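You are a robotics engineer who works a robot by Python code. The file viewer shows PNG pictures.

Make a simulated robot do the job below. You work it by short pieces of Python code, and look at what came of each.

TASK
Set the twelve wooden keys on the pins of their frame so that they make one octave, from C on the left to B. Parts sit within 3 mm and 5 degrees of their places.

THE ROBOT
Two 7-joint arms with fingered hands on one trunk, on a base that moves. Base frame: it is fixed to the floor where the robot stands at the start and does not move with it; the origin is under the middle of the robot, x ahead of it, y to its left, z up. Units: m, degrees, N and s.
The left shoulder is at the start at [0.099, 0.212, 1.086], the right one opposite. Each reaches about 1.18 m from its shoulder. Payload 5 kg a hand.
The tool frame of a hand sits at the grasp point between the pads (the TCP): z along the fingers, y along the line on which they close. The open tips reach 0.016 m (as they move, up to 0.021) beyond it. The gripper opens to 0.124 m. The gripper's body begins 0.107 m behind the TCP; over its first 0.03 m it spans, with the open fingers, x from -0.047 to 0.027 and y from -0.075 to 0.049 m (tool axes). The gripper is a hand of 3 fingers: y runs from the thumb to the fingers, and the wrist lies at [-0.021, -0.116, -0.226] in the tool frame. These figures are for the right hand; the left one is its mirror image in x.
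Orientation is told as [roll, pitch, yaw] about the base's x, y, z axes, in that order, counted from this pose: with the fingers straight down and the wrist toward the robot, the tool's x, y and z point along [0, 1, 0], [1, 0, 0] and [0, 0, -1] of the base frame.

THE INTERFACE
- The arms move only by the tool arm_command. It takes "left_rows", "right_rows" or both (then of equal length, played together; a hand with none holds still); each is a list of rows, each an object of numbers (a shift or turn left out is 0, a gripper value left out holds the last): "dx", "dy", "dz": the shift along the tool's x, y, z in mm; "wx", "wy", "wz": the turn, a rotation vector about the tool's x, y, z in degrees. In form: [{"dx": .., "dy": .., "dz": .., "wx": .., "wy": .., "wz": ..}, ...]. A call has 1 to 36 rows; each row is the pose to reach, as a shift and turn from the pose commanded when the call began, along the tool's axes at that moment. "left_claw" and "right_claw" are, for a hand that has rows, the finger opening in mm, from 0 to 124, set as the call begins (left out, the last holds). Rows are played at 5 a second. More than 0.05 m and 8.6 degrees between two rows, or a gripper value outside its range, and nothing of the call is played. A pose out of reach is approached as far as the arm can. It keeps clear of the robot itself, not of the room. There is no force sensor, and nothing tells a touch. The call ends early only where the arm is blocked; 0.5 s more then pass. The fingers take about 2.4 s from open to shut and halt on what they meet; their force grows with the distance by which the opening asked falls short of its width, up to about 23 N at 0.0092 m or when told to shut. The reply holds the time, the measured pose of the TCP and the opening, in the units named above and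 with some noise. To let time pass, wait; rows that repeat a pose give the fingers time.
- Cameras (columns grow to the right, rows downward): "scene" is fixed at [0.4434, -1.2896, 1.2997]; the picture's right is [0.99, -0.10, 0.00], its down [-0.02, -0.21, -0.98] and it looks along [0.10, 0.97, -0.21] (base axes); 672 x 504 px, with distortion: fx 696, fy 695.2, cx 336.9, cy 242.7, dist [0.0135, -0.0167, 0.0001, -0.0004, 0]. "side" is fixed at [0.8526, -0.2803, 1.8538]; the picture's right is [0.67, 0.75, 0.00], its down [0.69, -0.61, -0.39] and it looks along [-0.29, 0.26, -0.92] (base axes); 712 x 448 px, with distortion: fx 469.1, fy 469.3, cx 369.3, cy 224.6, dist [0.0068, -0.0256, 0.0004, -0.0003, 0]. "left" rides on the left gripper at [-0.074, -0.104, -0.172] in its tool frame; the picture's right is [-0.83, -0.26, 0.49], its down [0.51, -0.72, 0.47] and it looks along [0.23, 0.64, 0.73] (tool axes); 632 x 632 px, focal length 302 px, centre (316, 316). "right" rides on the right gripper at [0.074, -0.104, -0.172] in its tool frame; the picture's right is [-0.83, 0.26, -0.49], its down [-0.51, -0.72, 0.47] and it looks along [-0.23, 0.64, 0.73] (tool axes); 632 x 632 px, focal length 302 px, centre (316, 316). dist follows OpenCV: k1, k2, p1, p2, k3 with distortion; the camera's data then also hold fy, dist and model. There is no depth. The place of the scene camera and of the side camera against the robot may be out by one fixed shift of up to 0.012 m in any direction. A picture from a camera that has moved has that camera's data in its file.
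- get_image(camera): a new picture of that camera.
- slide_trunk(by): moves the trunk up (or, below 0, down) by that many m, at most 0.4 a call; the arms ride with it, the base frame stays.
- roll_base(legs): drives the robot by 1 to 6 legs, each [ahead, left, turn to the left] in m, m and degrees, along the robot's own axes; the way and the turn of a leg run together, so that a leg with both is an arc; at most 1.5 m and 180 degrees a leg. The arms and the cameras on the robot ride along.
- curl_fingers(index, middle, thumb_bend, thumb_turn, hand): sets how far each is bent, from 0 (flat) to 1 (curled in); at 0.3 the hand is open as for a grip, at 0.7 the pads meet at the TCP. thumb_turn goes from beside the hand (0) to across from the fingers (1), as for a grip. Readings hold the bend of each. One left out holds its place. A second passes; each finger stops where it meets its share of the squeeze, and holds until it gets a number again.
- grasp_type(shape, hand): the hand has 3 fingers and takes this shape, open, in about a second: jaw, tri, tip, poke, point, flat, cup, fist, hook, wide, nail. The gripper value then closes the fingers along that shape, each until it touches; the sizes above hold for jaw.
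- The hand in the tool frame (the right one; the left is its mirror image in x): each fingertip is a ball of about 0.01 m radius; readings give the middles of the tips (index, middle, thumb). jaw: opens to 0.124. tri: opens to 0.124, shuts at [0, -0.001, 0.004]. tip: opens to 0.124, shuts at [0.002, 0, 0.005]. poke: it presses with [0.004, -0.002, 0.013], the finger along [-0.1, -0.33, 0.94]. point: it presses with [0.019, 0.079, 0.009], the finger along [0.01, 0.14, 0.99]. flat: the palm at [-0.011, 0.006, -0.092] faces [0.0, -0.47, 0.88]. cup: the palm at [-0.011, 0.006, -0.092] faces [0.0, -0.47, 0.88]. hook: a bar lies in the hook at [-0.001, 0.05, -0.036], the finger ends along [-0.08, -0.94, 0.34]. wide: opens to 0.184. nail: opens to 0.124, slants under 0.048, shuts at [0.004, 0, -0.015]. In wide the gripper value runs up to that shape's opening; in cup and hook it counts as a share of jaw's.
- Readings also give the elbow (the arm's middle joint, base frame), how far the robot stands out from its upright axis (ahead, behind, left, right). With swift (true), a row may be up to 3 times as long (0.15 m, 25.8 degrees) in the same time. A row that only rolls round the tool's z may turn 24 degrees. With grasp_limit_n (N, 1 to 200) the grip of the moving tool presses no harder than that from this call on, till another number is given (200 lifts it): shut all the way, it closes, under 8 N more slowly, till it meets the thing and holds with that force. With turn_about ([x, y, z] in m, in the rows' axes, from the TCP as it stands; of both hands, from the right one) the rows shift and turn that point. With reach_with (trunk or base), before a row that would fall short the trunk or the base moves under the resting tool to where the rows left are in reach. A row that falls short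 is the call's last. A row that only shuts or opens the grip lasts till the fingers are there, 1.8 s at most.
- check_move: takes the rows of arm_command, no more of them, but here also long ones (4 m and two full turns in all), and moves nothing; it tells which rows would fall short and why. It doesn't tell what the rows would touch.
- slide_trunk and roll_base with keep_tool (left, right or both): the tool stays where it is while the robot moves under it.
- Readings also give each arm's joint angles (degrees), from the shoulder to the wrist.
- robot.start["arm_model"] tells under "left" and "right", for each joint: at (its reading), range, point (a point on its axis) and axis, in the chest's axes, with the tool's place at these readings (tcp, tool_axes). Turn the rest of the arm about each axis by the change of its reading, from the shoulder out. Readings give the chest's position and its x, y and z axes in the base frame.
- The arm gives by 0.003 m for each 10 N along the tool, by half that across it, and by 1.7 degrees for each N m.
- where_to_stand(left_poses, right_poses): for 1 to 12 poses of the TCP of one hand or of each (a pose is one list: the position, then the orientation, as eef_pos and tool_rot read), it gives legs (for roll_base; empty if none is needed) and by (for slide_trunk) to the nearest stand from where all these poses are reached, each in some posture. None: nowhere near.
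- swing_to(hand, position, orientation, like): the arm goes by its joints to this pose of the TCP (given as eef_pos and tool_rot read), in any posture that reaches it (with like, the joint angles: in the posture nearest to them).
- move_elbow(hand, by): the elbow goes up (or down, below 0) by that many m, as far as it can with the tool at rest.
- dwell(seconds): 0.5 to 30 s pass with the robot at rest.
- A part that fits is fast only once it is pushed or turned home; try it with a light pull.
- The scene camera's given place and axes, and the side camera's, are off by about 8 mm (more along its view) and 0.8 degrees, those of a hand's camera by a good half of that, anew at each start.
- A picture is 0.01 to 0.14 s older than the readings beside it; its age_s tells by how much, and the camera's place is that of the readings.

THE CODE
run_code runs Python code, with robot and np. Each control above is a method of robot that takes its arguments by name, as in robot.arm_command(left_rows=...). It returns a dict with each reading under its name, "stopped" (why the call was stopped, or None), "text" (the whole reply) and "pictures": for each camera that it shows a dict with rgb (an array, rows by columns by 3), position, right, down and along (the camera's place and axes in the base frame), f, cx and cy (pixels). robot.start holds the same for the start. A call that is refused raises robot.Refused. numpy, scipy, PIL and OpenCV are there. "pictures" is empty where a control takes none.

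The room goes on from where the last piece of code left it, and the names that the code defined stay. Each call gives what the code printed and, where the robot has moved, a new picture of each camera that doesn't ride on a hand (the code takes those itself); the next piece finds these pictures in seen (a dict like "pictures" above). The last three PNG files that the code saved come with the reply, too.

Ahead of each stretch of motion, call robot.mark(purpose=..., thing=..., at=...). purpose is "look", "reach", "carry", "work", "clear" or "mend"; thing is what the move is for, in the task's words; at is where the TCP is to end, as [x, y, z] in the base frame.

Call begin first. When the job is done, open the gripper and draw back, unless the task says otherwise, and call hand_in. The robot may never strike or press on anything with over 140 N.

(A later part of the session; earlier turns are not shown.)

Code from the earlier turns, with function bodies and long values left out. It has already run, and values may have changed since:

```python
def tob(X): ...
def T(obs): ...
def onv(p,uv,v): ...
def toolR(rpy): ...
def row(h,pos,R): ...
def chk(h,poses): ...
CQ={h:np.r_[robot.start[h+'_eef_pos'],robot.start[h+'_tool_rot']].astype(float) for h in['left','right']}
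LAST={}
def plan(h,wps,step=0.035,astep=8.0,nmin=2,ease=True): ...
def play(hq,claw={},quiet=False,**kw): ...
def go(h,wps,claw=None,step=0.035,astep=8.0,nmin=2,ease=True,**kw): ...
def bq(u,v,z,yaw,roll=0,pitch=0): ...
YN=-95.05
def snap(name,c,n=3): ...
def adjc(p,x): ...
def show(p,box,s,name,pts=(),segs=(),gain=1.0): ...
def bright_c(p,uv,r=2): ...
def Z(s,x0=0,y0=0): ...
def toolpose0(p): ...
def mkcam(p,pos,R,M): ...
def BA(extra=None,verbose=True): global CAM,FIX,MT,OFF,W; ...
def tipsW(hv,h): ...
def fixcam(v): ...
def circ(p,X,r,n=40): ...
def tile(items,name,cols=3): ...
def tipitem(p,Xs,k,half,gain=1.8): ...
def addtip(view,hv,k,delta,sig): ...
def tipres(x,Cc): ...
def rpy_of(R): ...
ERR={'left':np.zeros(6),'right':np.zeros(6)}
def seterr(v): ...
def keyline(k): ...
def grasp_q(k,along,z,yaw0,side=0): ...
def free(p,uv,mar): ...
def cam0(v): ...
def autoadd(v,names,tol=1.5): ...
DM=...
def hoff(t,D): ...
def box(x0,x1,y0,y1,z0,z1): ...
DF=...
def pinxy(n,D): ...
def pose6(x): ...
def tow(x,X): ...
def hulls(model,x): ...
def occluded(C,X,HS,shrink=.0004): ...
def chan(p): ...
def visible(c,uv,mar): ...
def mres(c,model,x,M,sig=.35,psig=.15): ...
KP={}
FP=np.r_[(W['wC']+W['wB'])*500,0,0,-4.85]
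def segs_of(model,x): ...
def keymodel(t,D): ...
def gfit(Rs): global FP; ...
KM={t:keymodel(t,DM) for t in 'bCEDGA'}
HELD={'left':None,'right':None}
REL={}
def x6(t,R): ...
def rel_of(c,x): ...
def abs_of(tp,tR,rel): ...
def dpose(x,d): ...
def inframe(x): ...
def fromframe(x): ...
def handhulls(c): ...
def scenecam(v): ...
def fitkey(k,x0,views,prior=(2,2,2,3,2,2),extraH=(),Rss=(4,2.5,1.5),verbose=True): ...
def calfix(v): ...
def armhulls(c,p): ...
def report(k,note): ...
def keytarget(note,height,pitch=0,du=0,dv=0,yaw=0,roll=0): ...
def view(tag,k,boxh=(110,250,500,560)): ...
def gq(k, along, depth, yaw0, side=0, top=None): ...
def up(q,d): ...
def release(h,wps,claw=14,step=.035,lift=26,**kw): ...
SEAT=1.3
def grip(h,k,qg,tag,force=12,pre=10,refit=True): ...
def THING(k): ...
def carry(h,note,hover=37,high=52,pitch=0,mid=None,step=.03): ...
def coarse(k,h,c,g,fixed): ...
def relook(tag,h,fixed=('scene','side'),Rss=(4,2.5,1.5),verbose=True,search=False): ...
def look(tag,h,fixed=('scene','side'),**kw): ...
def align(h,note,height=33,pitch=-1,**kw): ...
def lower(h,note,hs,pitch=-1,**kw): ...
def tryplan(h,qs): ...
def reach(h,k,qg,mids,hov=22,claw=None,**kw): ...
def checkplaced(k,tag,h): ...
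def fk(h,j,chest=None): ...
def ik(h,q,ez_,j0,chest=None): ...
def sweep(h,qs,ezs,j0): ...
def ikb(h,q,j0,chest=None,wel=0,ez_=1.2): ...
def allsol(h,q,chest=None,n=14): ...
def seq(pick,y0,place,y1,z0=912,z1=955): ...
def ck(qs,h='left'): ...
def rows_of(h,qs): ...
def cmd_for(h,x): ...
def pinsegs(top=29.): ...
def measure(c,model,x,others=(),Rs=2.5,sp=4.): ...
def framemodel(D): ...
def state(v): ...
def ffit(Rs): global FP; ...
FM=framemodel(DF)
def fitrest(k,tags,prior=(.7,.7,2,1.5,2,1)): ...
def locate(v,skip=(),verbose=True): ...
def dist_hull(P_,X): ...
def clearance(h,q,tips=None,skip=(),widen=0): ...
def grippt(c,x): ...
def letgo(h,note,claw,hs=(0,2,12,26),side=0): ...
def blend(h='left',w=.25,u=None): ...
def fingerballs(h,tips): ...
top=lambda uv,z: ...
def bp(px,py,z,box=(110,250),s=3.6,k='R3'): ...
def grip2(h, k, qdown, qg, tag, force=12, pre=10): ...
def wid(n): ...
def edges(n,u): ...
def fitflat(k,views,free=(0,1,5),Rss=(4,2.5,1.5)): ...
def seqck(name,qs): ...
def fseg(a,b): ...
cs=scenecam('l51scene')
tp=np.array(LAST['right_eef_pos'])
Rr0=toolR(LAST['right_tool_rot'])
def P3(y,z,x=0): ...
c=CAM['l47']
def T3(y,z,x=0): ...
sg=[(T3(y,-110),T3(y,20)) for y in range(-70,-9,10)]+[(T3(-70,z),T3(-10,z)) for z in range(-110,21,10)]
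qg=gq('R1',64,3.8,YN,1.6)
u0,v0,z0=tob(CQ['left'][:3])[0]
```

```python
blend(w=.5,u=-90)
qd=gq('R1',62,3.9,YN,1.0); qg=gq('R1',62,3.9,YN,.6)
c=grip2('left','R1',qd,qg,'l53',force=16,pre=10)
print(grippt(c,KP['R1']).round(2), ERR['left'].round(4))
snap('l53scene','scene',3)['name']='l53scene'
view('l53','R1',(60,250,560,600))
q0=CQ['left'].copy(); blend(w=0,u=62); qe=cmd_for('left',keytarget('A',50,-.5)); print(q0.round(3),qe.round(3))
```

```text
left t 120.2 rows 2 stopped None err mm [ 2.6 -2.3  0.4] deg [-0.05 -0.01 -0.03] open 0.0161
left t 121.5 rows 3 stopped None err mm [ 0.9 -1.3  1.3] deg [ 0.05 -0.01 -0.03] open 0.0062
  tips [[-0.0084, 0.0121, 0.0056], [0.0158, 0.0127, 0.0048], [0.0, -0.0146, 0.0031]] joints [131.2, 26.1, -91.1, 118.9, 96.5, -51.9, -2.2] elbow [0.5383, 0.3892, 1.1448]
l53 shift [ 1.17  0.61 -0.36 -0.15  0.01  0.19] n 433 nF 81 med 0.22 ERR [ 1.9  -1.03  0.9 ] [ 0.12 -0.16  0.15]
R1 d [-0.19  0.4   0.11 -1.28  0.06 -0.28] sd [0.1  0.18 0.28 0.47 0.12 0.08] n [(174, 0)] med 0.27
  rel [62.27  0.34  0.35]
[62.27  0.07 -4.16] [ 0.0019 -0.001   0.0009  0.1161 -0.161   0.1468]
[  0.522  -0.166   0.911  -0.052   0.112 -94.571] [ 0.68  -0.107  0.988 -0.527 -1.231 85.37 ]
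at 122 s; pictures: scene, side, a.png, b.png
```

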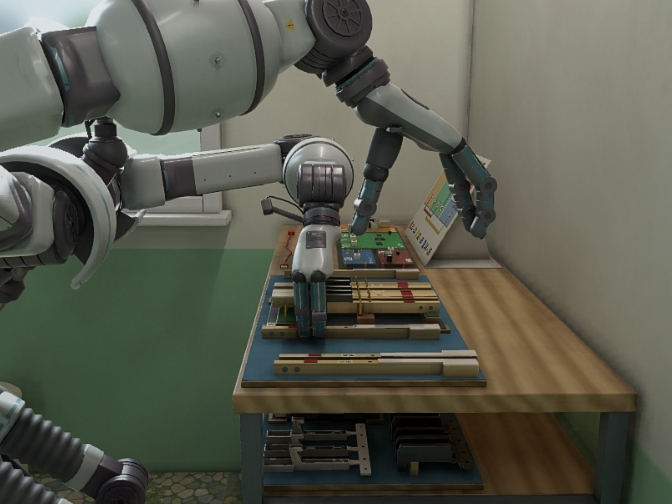

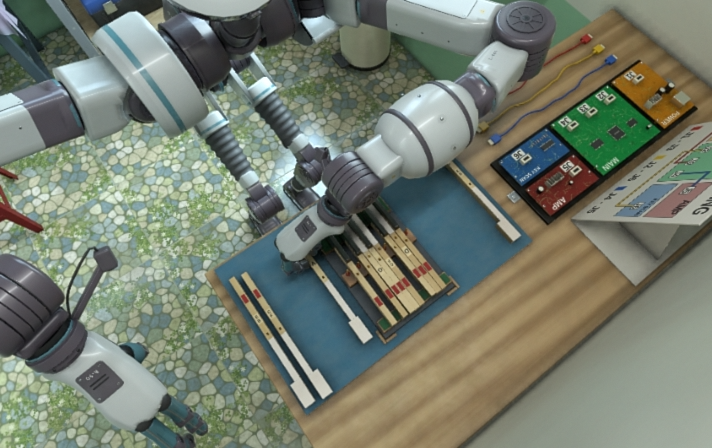

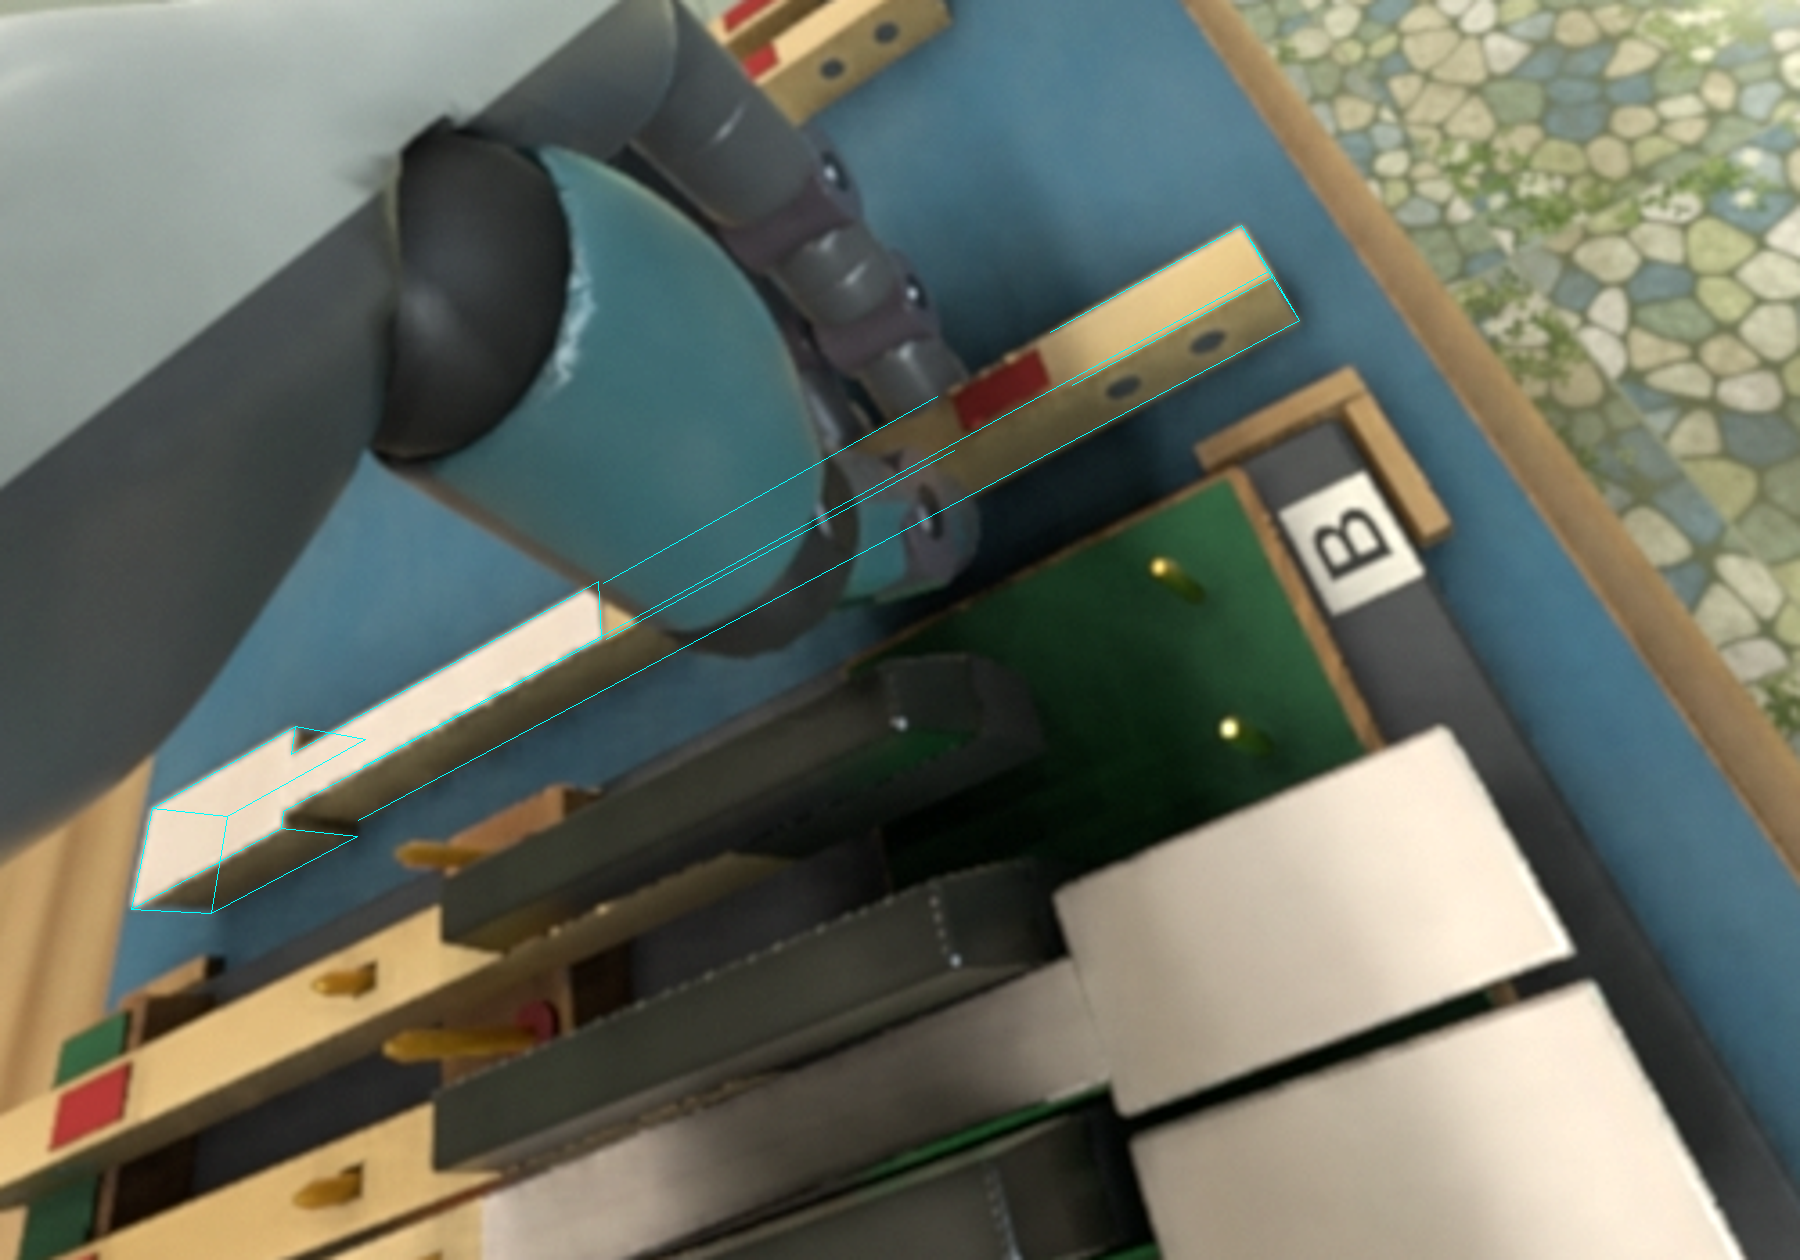

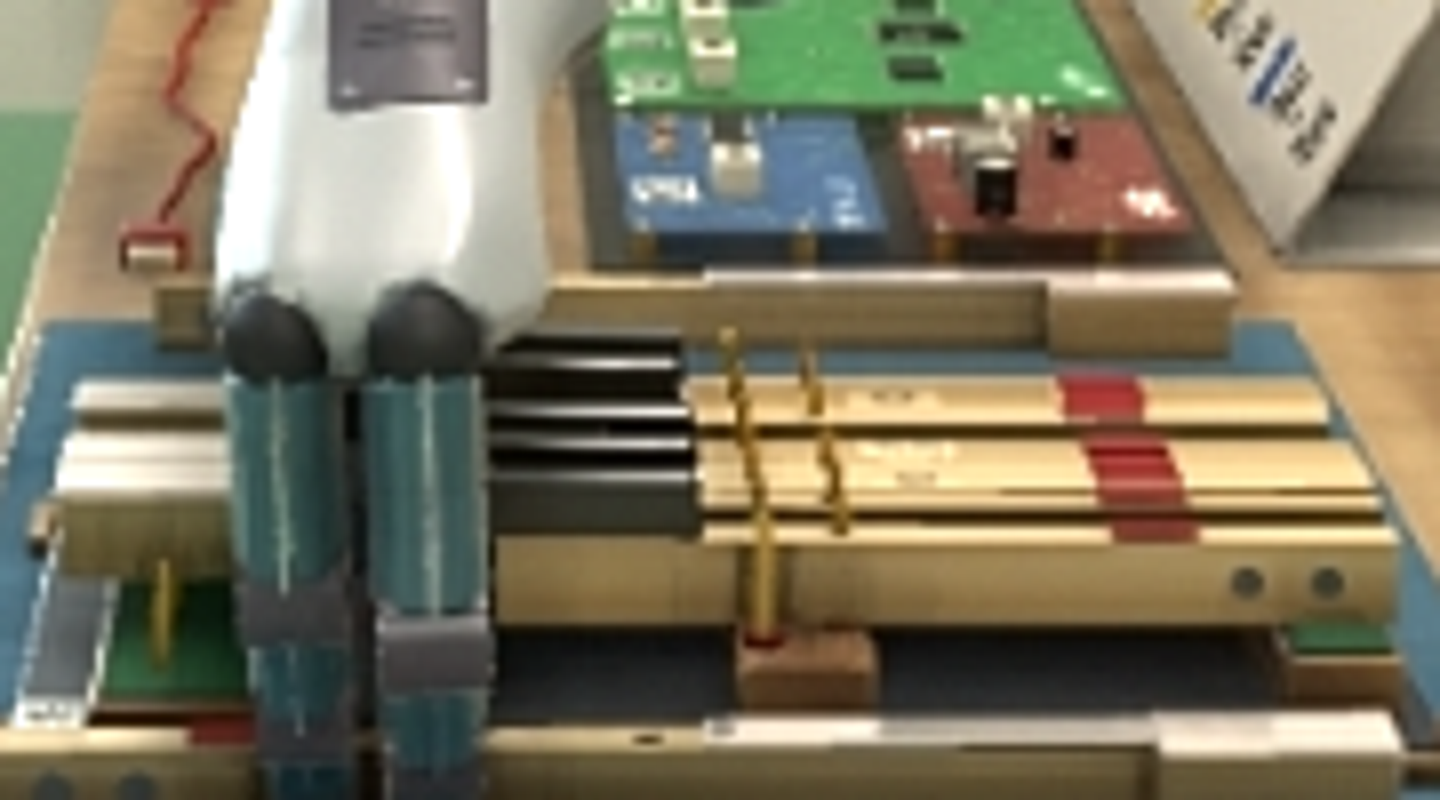

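```python
def keyfloor(h,qs):
    k=HELD[h]; pts=np.array([[a,s_,-DM['H']] for a in np.linspace(-160,142,31) for s_ in(-12,12)]); out=[]
    Q=np.array([CQ[h]]+list(qs))
    for i in range(len(Q)-1):
        for f in (.5,1):
            q=Q[i]*(1-f)+Q[i+1]*f+ERR[h]; x=inframe(abs_of(q[:3],toolR(q[3:]),REL[h])); t,R=pose6(x); X=t+pts@R.T
            m=(np.abs(X[:,1])<88)&(X[:,0]>-165)&(X[:,0]<145); out.append(X[m,2].min() if m.any() else 99)
    return np.round(out,0)
def carry2(h,note,hover=50,high=64,pitch=0,step=.03,dry=False):
    k=HELD[h]; q0=CQ[h].copy(); qe=cmd_for(h,keytarget(note,hover,pitch)); zt=qe[2]+(high-hover)/1000
    a=q0+(qe-q0)*.05; a[2]=zt-.008; b=q0+(qe-q0)*.92; b[2]=zt
    if abs(qe[5]-q0[5])>90: a[5]=q0[5]+(qe[5]-q0[5])*.02; b[5]=q0[5]+(qe[5]-q0[5])*.96
    qs=np.r_[[up(q0,4)],plan(h,[up(q0,25),a,b,qe],step=step,astep=8.3)]
    fl=keyfloor(h,qs); print(len(qs),'lowest point over the keyboard',fl.min())
    if dry or fl.min()<40: print(fl); return qs
    robot.mark(purpose='carry',thing=THING(k),at=cmd_for(h,keytarget(note,14,-4))[:3].tolist())
    return play({h:qs})
r=carry2('left','A',hover=52,high=66,pitch=0)
if isinstance(r,dict):
    look('l54','left',search=True); report('R1','A'); view('l54','R1',(60,250,560,600))
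```

```text
27 lowest point over the keyboard 51.0
left t 127.4 rows 27 stopped None err mm [ 1.5 -1.2  0.5] deg [-0.07 -0.27 -0.16] open 0.0059
  tips [[-0.0084, 0.0121, 0.0056], [0.0158, 0.0127, 0.0048], [0.0, -0.0146, 0.0031]] joints [154.9, 0.2, -111.9, 87.4, 110.0, -109.1, 161.4] elbow [0.5181, 0.1814, 1.3286]
  coarse [[36.2, 0.0, -0.5, 0.5], [36.0, -3.0, -1.0, 0.0]]
l54 shift [-0.15  0.54  0.04  0.02 -0.    0.12] n 307 nF 39 med 0.39 ERR [ 0.94 -1.03  1.18] [-0.12 -0.28 -0.01]
R1 d [-0.4   0.59 -0.83  0.53  0.08  0.06] sd [0.15 0.12 0.15 0.4  0.09 0.07] n [(167, 0), (87, 1), (14, 0)] med 0.36
  moved in hand [-0.52  0.08 -1.54 -2.17 -0.75  0.15]  hand-only [  0.07 -49.39  69.73  -2.51  -0.98  -0.07]
  key in frame [ -0.32 -48.84  68.87  -1.98  -0.9   -0.01]
  A: hole bottom off [-0.04 -0.78 50.73] front off [-0.02 -0.75 48.6 ] rear off [-0.06 -0.82 52.93] rpy [-1.98 -0.9  -0.01]
at 127 s; pictures: scene, side, a.png, b.png
```

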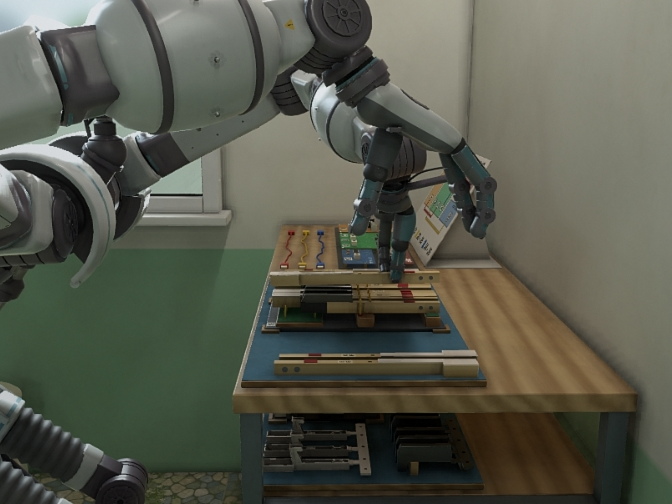

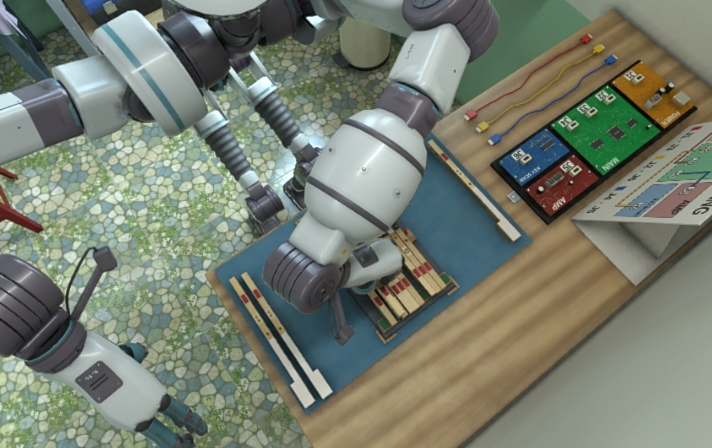

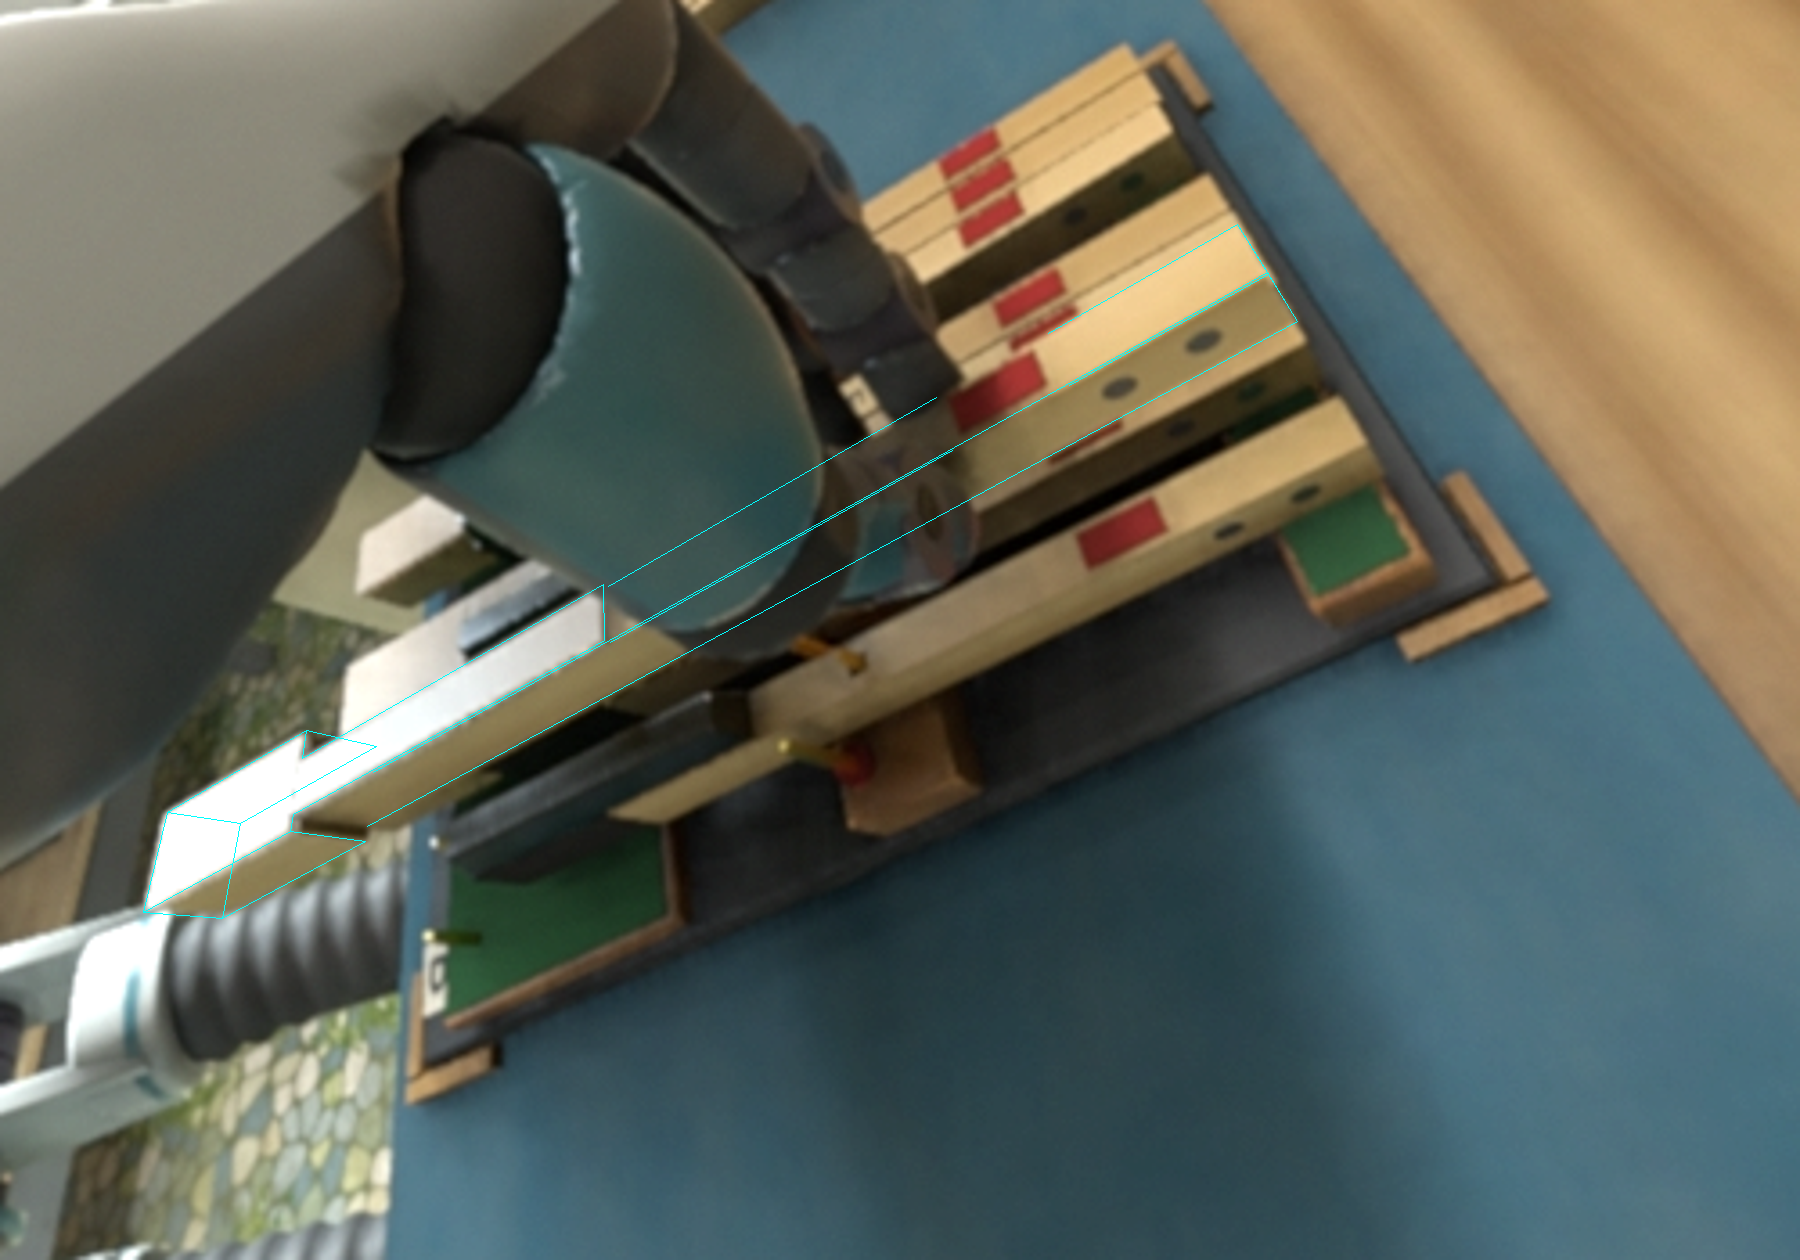

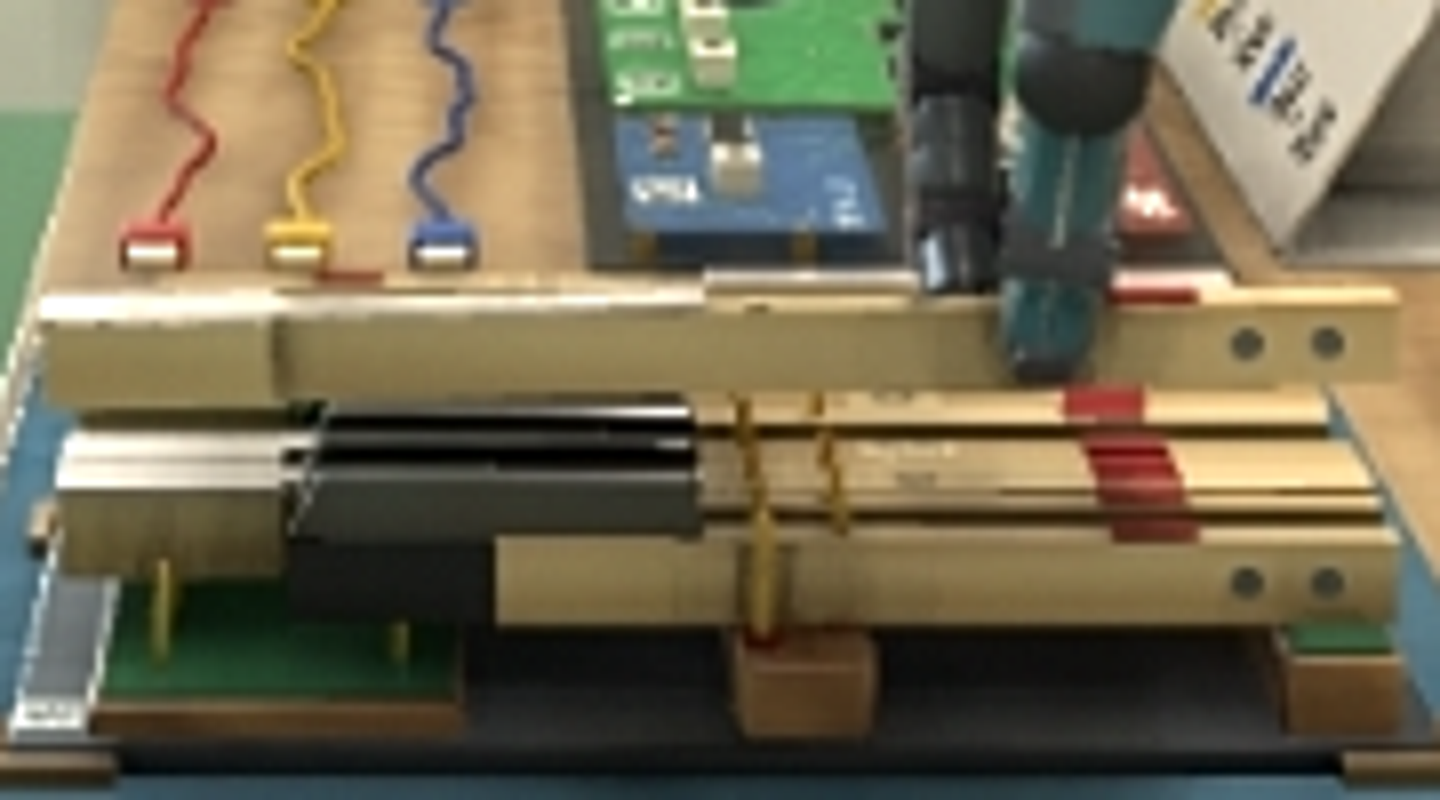

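```python
robot.mark(purpose='carry',thing=THING('R1'),at=cmd_for('left',keytarget('A',14,-4))[:3].tolist())
ERR['left'][2]=.0010
lower('left','A',(45,39,35,33),pitch=(-.6,-.5,-.5,-.5),du=.2)
look('l55','left'); report('R1','A')
c=CAM['l55']
sg=segs_of(FM,FP)+segs_of(KM['b'],KP['R3'])+segs_of(KM['A'],KP['R1'])
for n in ('A','B','A#'):
    b,f=pinxy(n,DF); sg+=[tuple(tow(FP,[[b[0],b[1],0],[b[0],b[1],28.6]])),tuple(tow(FP,[[f[0],f[1],-9],[f[0],f[1],8]]))]
show(c,(60,250,560,600),3.6,'a.png',segs=sg,gain=1.5)
show(scenecam('l55scene'),(265,255,445,335),8,'b.png',gain=1.6,segs=segs_of(KM['A'],KP['R1']))
```

```text
left t 128.7 rows 4 stopped None err mm [ 1.  -1.   1.6] deg [-0.07  0.12 -0.08] open 0.0059
l55 shift [-0.15  0.61 -0.15  0.04 -0.01  0.25] n 279 nF 38 med 0.38 ERR [ 0.76 -0.31  1.  ] [-0.16  0.02  0.11]
R1 d [-0.   -0.03  0.03  0.63 -0.01 -0.01] sd [0.12 0.12 0.14 0.36 0.07 0.06] n [(154, 0), (87, 0), (13, 0)] med 0.35
  moved in hand [-0.05 -0.21  0.24  0.18  0.04  0.  ]  hand-only [ -0.24 -48.31  51.31  -0.75  -0.49   0.14]
  key in frame [ -0.24 -48.33  51.34  -0.12  -0.5    0.12]
  A: hole bottom off [-0.08  0.32 33.19] front off [-0.08  0.04 32.02] rear off [-0.09  0.62 34.42] rpy [-0.12 -0.5   0.12]
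at 129 s; pictures: scene, side, a.png, b.png
```

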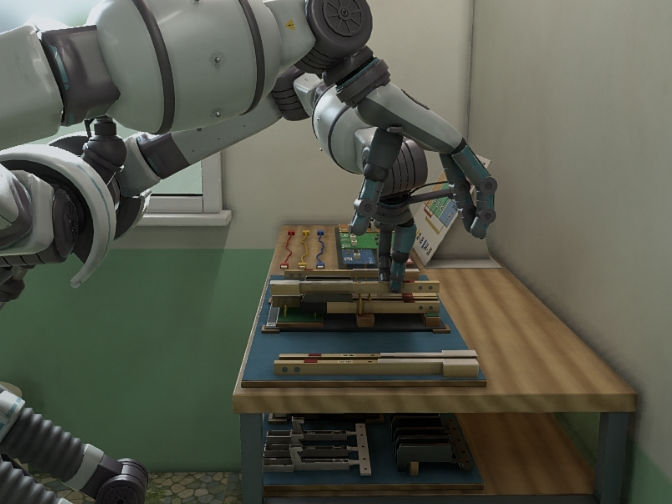

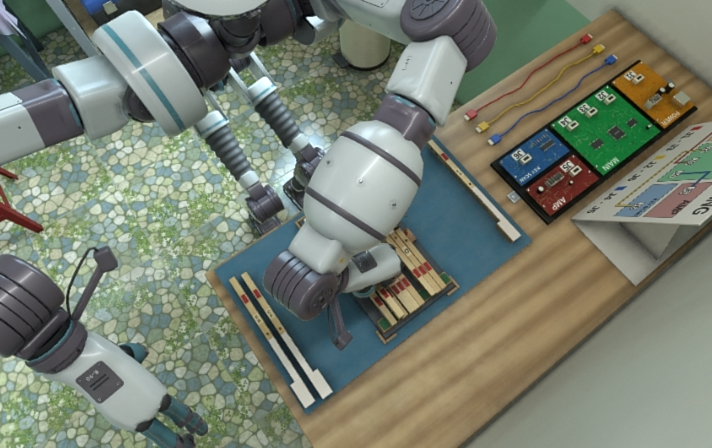

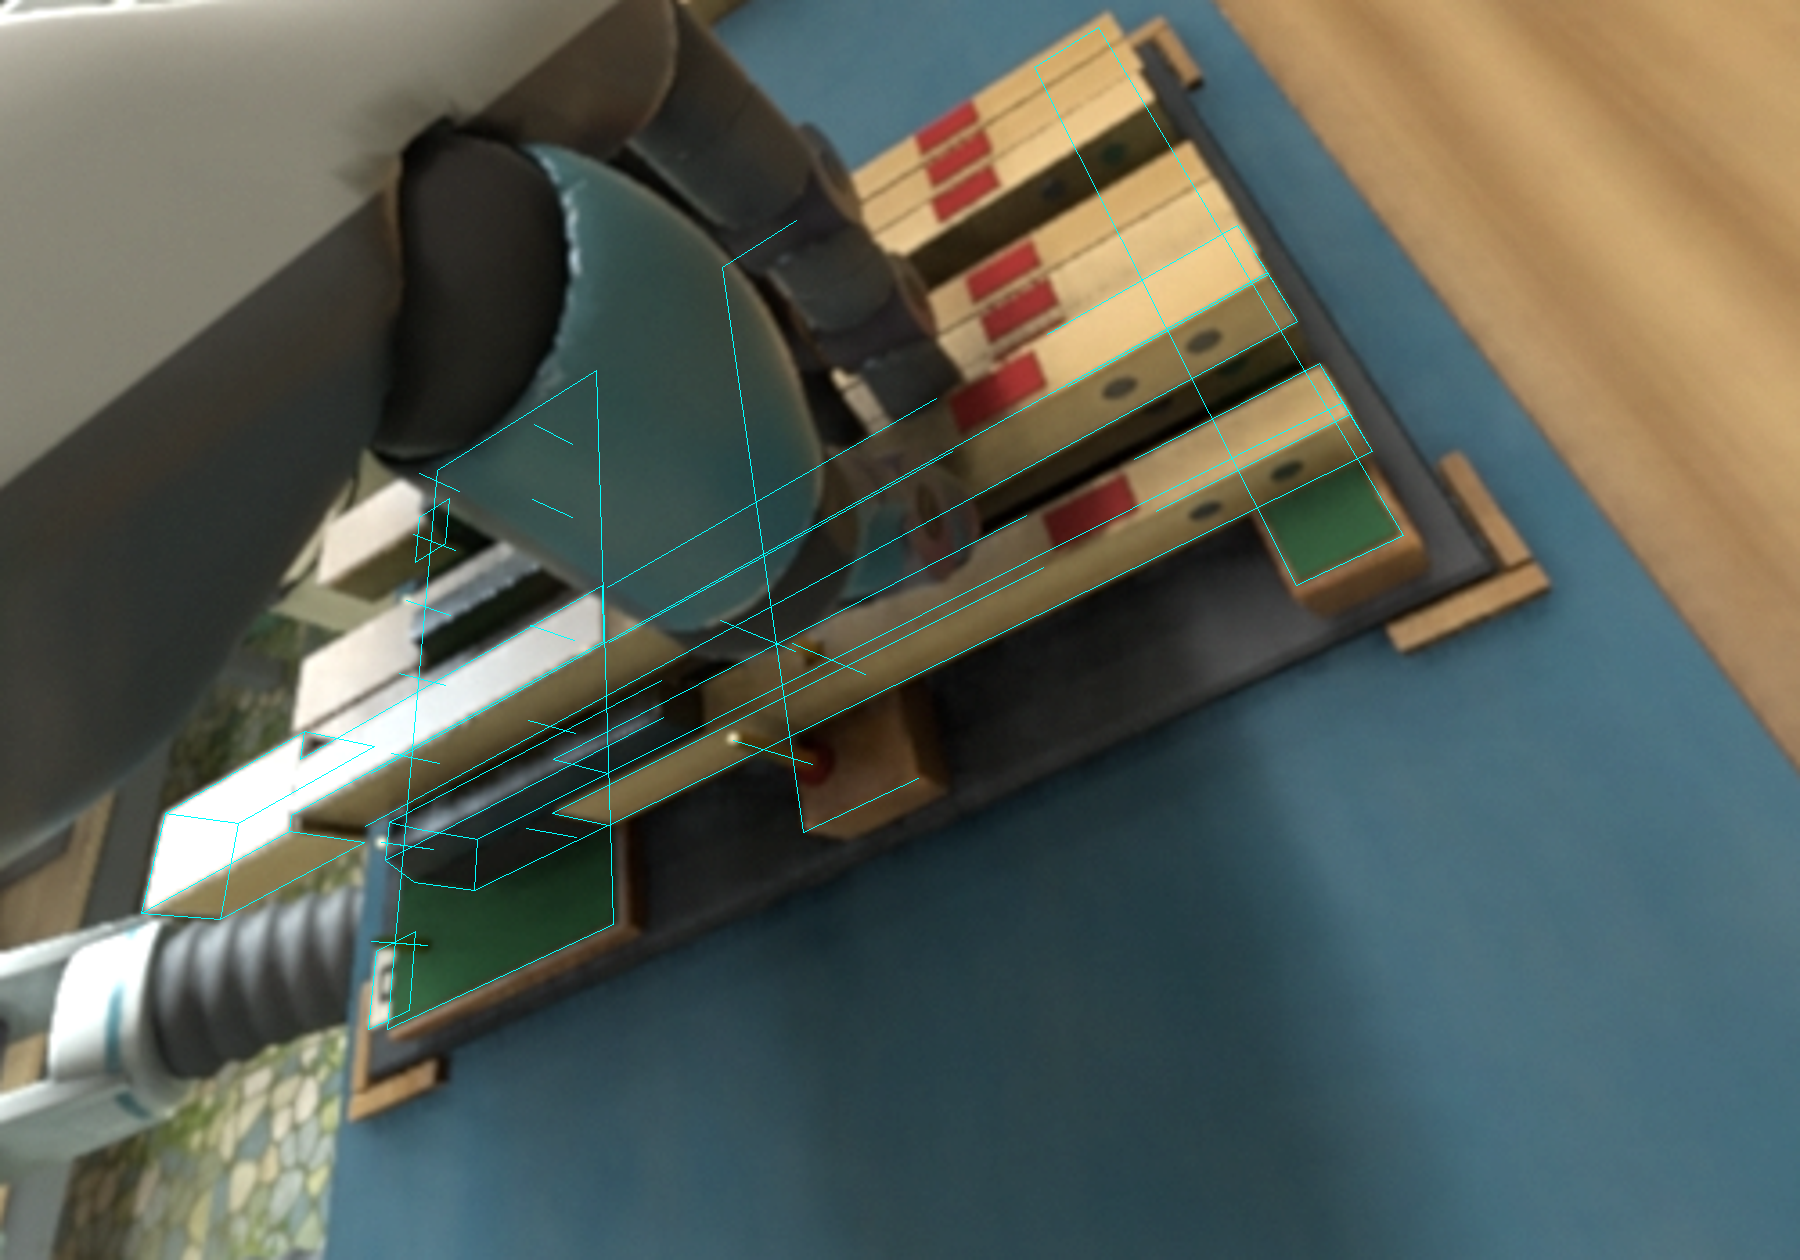

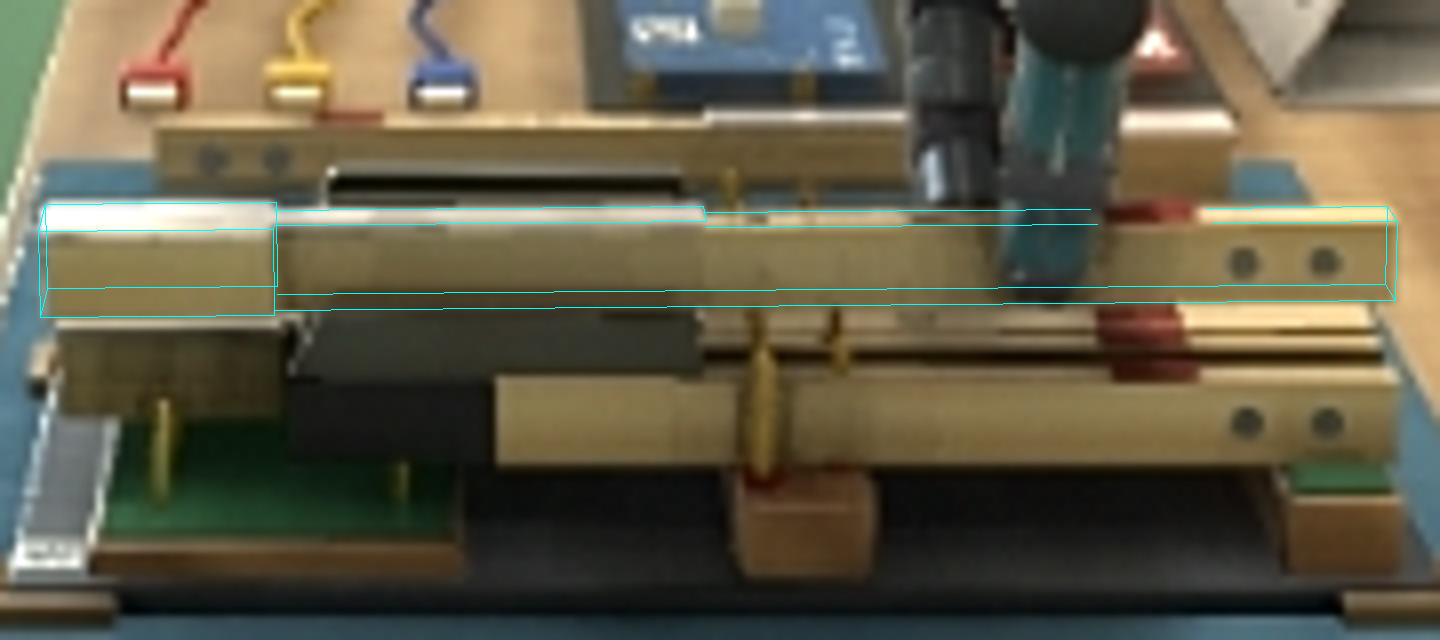

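```python
lower('left','A',(30.5,28,25.5,23.5),pitch=(-.5,-.5,-.5,-.5),du=.2,dv=-.15,yaw=.2)
look('l56','left'); report('R1','A'); view('l56','R1',(60,250,560,600))
```

```text
left t 129.8 rows 4 stopped None err mm [3.6 0.2 2.4] deg [-0.07  0.24 -0.16] open 0.0059
l56 shift [-1.38  0.94 -0.19  0.01 -0.19  0.14] n 270 nF 37 med 0.37 ERR [ 1.35 -0.11  1.84] [-0.28  0.17 -0.05]
R1 d [-0.04  0.38 -0.51  0.94  0.01 -0.01] sd [0.1  0.14 0.18 0.49 0.09 0.07] n [(139, 0), (80, 1), (16, 0)] med 0.5
  moved in hand [-0.08  0.29 -0.42 -0.05  0.14  0.06]  hand-only [  0.57 -48.5   42.45  -1.13  -0.49   0.1 ]
  key in frame [  0.53 -48.14  41.93  -0.19  -0.48   0.1 ]
  A: hole bottom off [ 0.69  0.49 23.79] front off [ 0.69  0.27 22.67] rear off [ 0.68  0.73 24.96] rpy [-0.19 -0.48  0.1 ]
at 130 s; pictures: scene, side, a.png, b.png
```

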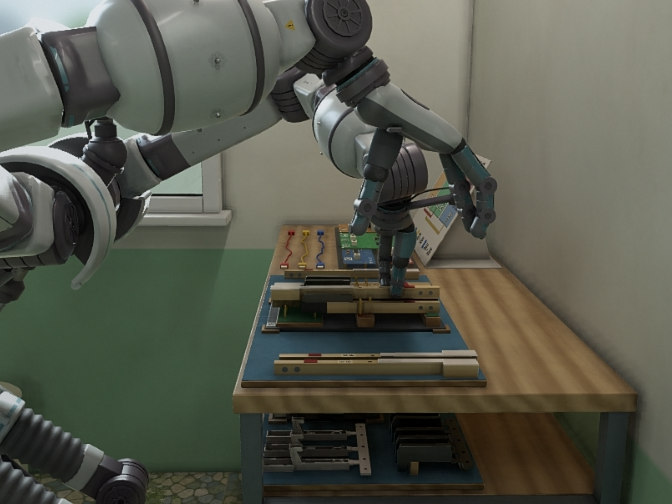

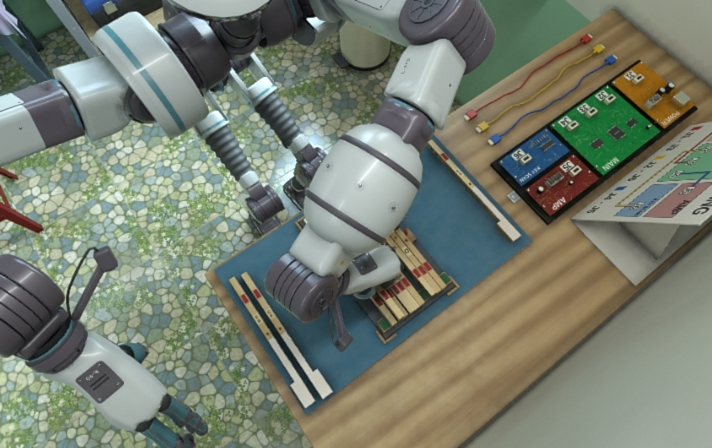

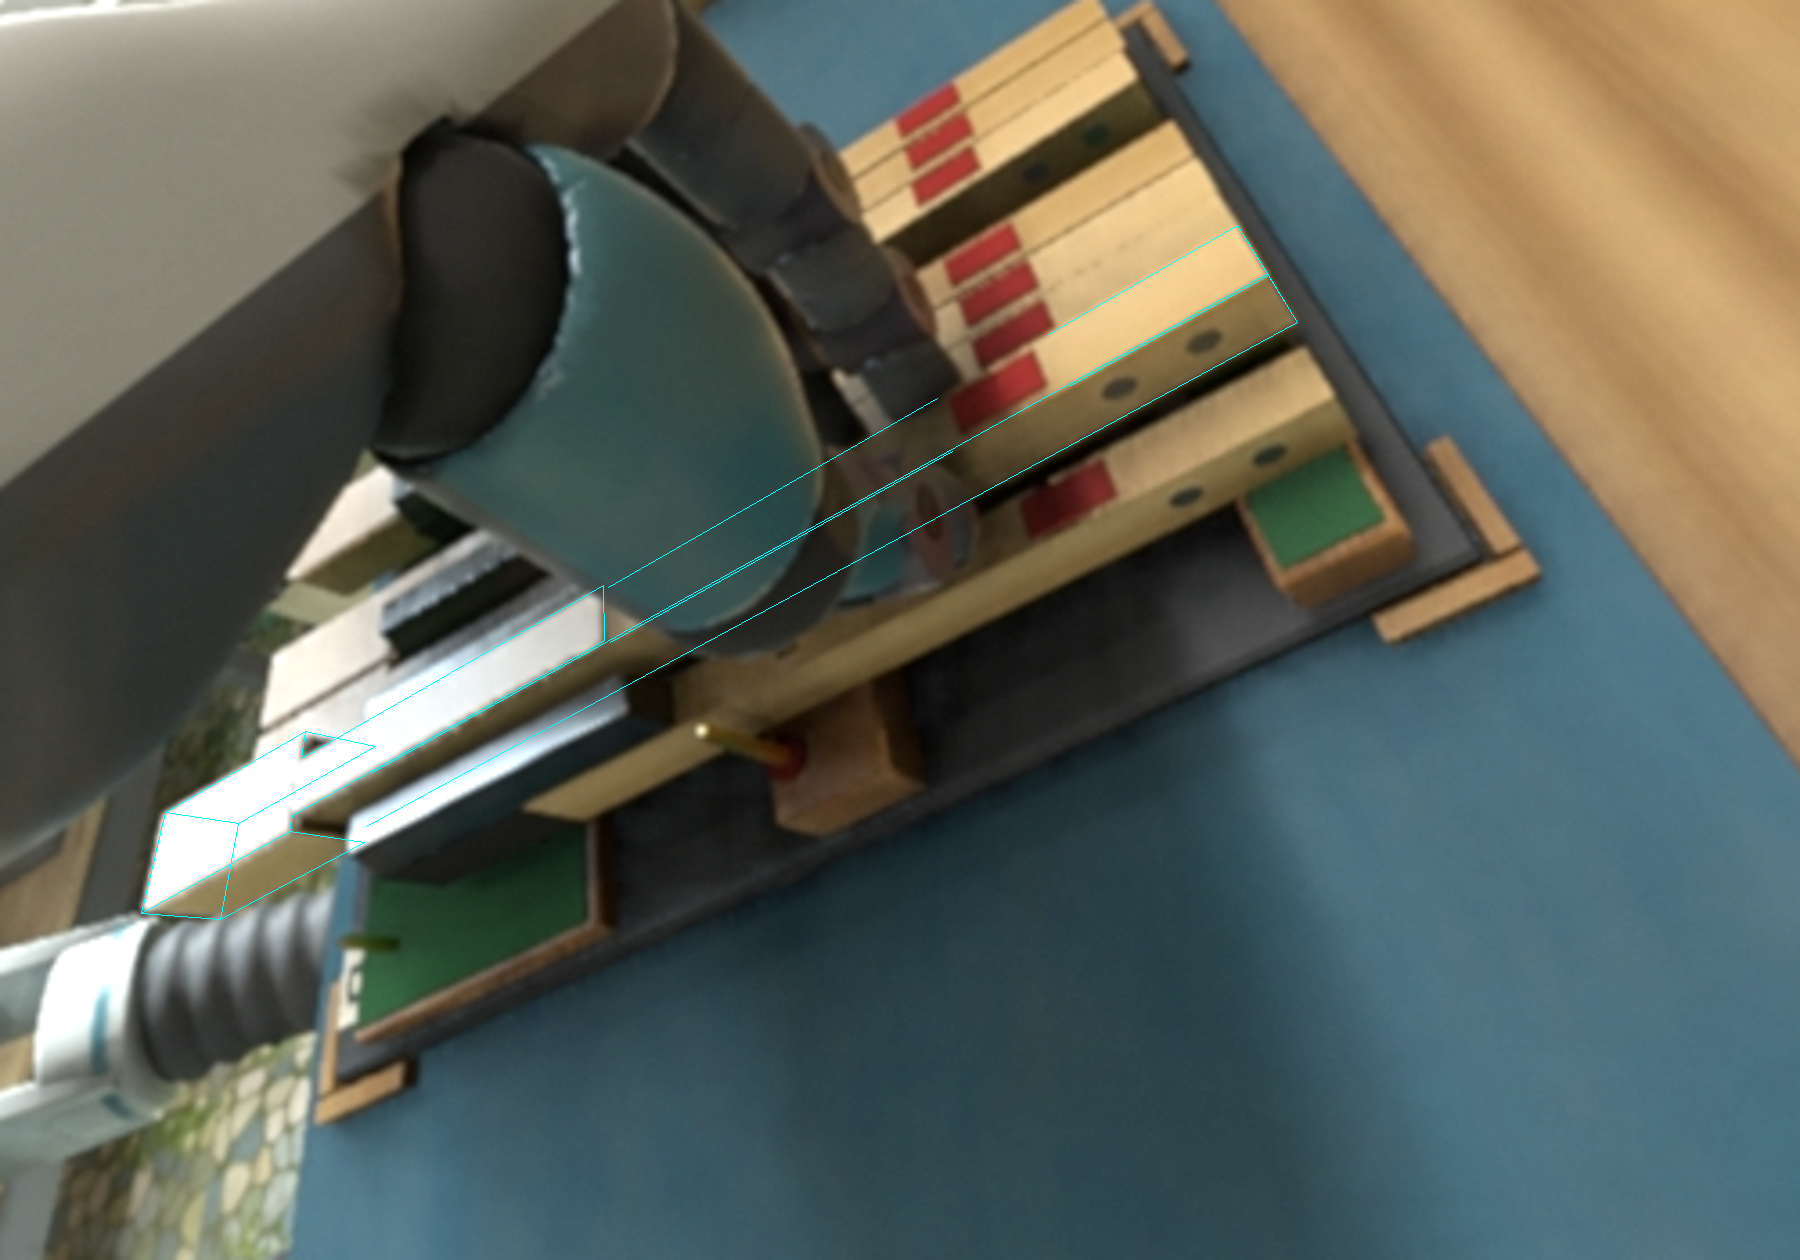

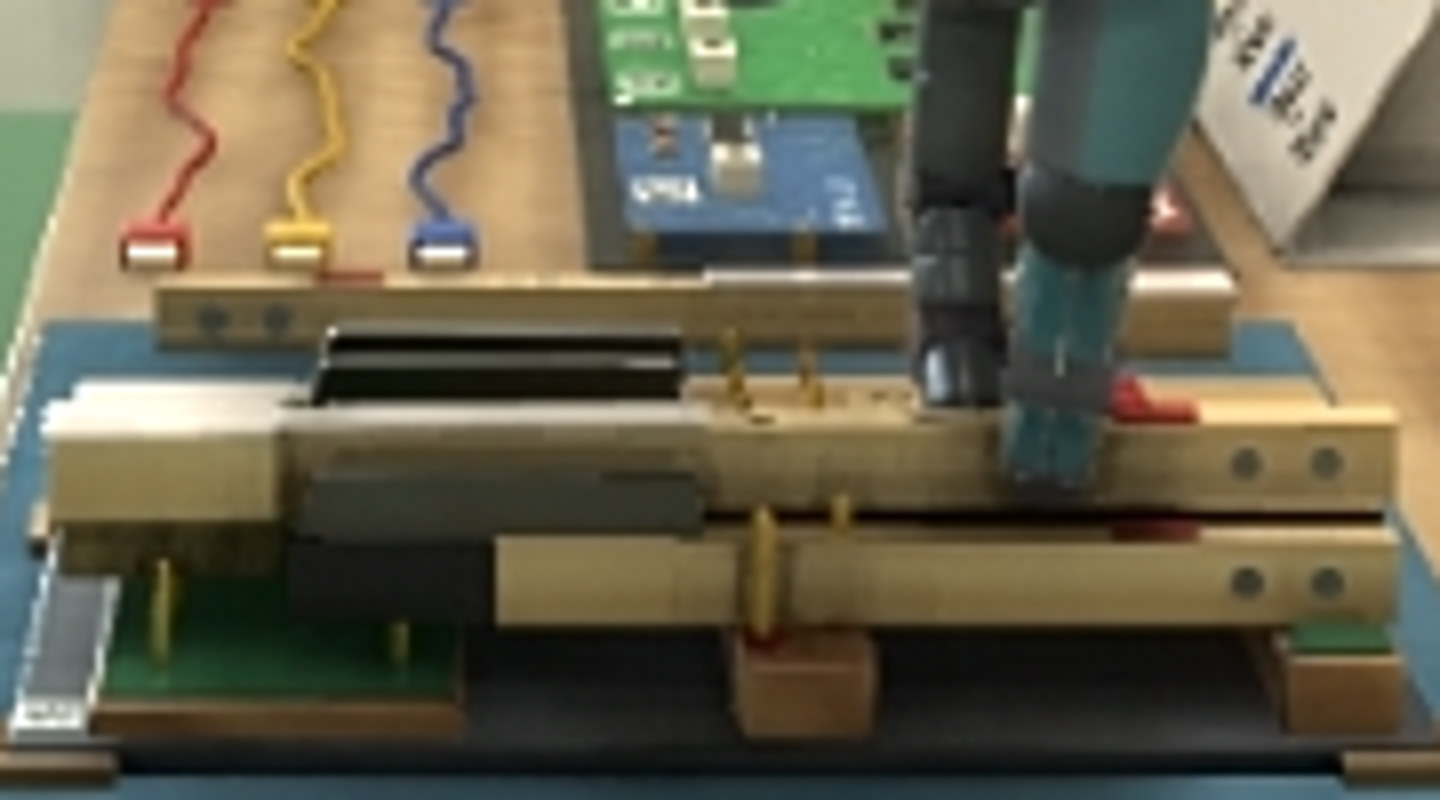

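```python
ERR['left'][2]=.0014
lower('left','A',(23,21.5,19.5,18),pitch=(-.6,-1.1,-1.9,-2.4),du=.4,dv=-.3,yaw=.25)
look('l57','left'); report('R1','A'); view('l57','R1',(60,250,560,600))
for hh,p_ in ((16,-4),(15,-4.2),(14,-4.3),(13,-4.2),(12,-4)): print(hh,clearance('left',cmd_for('left',keytarget('A',hh,p_))+ERR['left']))
```

```text
left t 130.9 rows 4 stopped None err mm [ 3.6 -0.8  0.8] deg [-0.05 -0.07  0.07] open 0.0058
l57 shift [-1.6   0.46  0.51  0.    0.19  0.19] n 271 nF 38 med 0.37 ERR [ 1.25 -0.59  1.28] [ 0.17 -0.06  0.22]
R1 d [-0.09 -0.41  0.59  0.77 -0.27 -0.2 ] sd [0.26 0.12 0.15 0.43 0.07 0.06] n [(124, 0), (71, 0), (12, 0)] med 0.35
  moved in hand [-0.15  0.61  0.15 -0.16 -0.24 -0.91]  hand-only [ -0.47 -48.78  36.07  -0.68  -1.9   -0.18]
  key in frame [ -0.58 -49.18  36.66   0.1   -2.18  -0.37]
  A: hole bottom off [ 0.11 -0.46 18.53] front off [ 0.22  0.4  13.49] rear off [ 0.   -1.38 23.85] rpy [ 0.1  -2.18 -0.37]
16 {('index', 'G#'): np.float64(3.7), ('middle', 'G#'): np.float64(3.1), ('middle', 'G'): np.float64(5.5), ('thumb', 'A#'): np.float64(2.3)}
15 {('index', 'G#'): np.float64(3.0), ('index', 'G'): np.float64(5.8), ('middle', 'G#'): np.float64(2.2), ('middle', 'G'): np.float64(4.8), ('thumb', 'A#'): np.float64(1.5)}
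14 {('index', 'G#'): np.float64(2.1), ('index', 'G'): np.float64(5.1), ('middle', 'G#'): np.float64(1.3), ('middle', 'G'): np.float64(4.1), ('thumb', 'A#'): np.float64(0.6)}
13 {('index', 'G#'): np.float64(1.0), ('index', 'G'): np.float64(4.2), ('middle', 'G#'): np.float64(0.2), ('middle', 'G'): np.float64(3.4), ('thumb', 'A#'): np.float64(-0.5)}
12 {('index', 'G#'): np.float64(-0.3), ('index', 'G'): np.float64(3.4), ('middle', 'G#'): np.float64(-0.9), ('middle', 'G'): np.float64(2.9), ('thumb', 'A#'): np.float64(-1.2)}
at 131 s; pictures: scene, side, a.png, b.png
```

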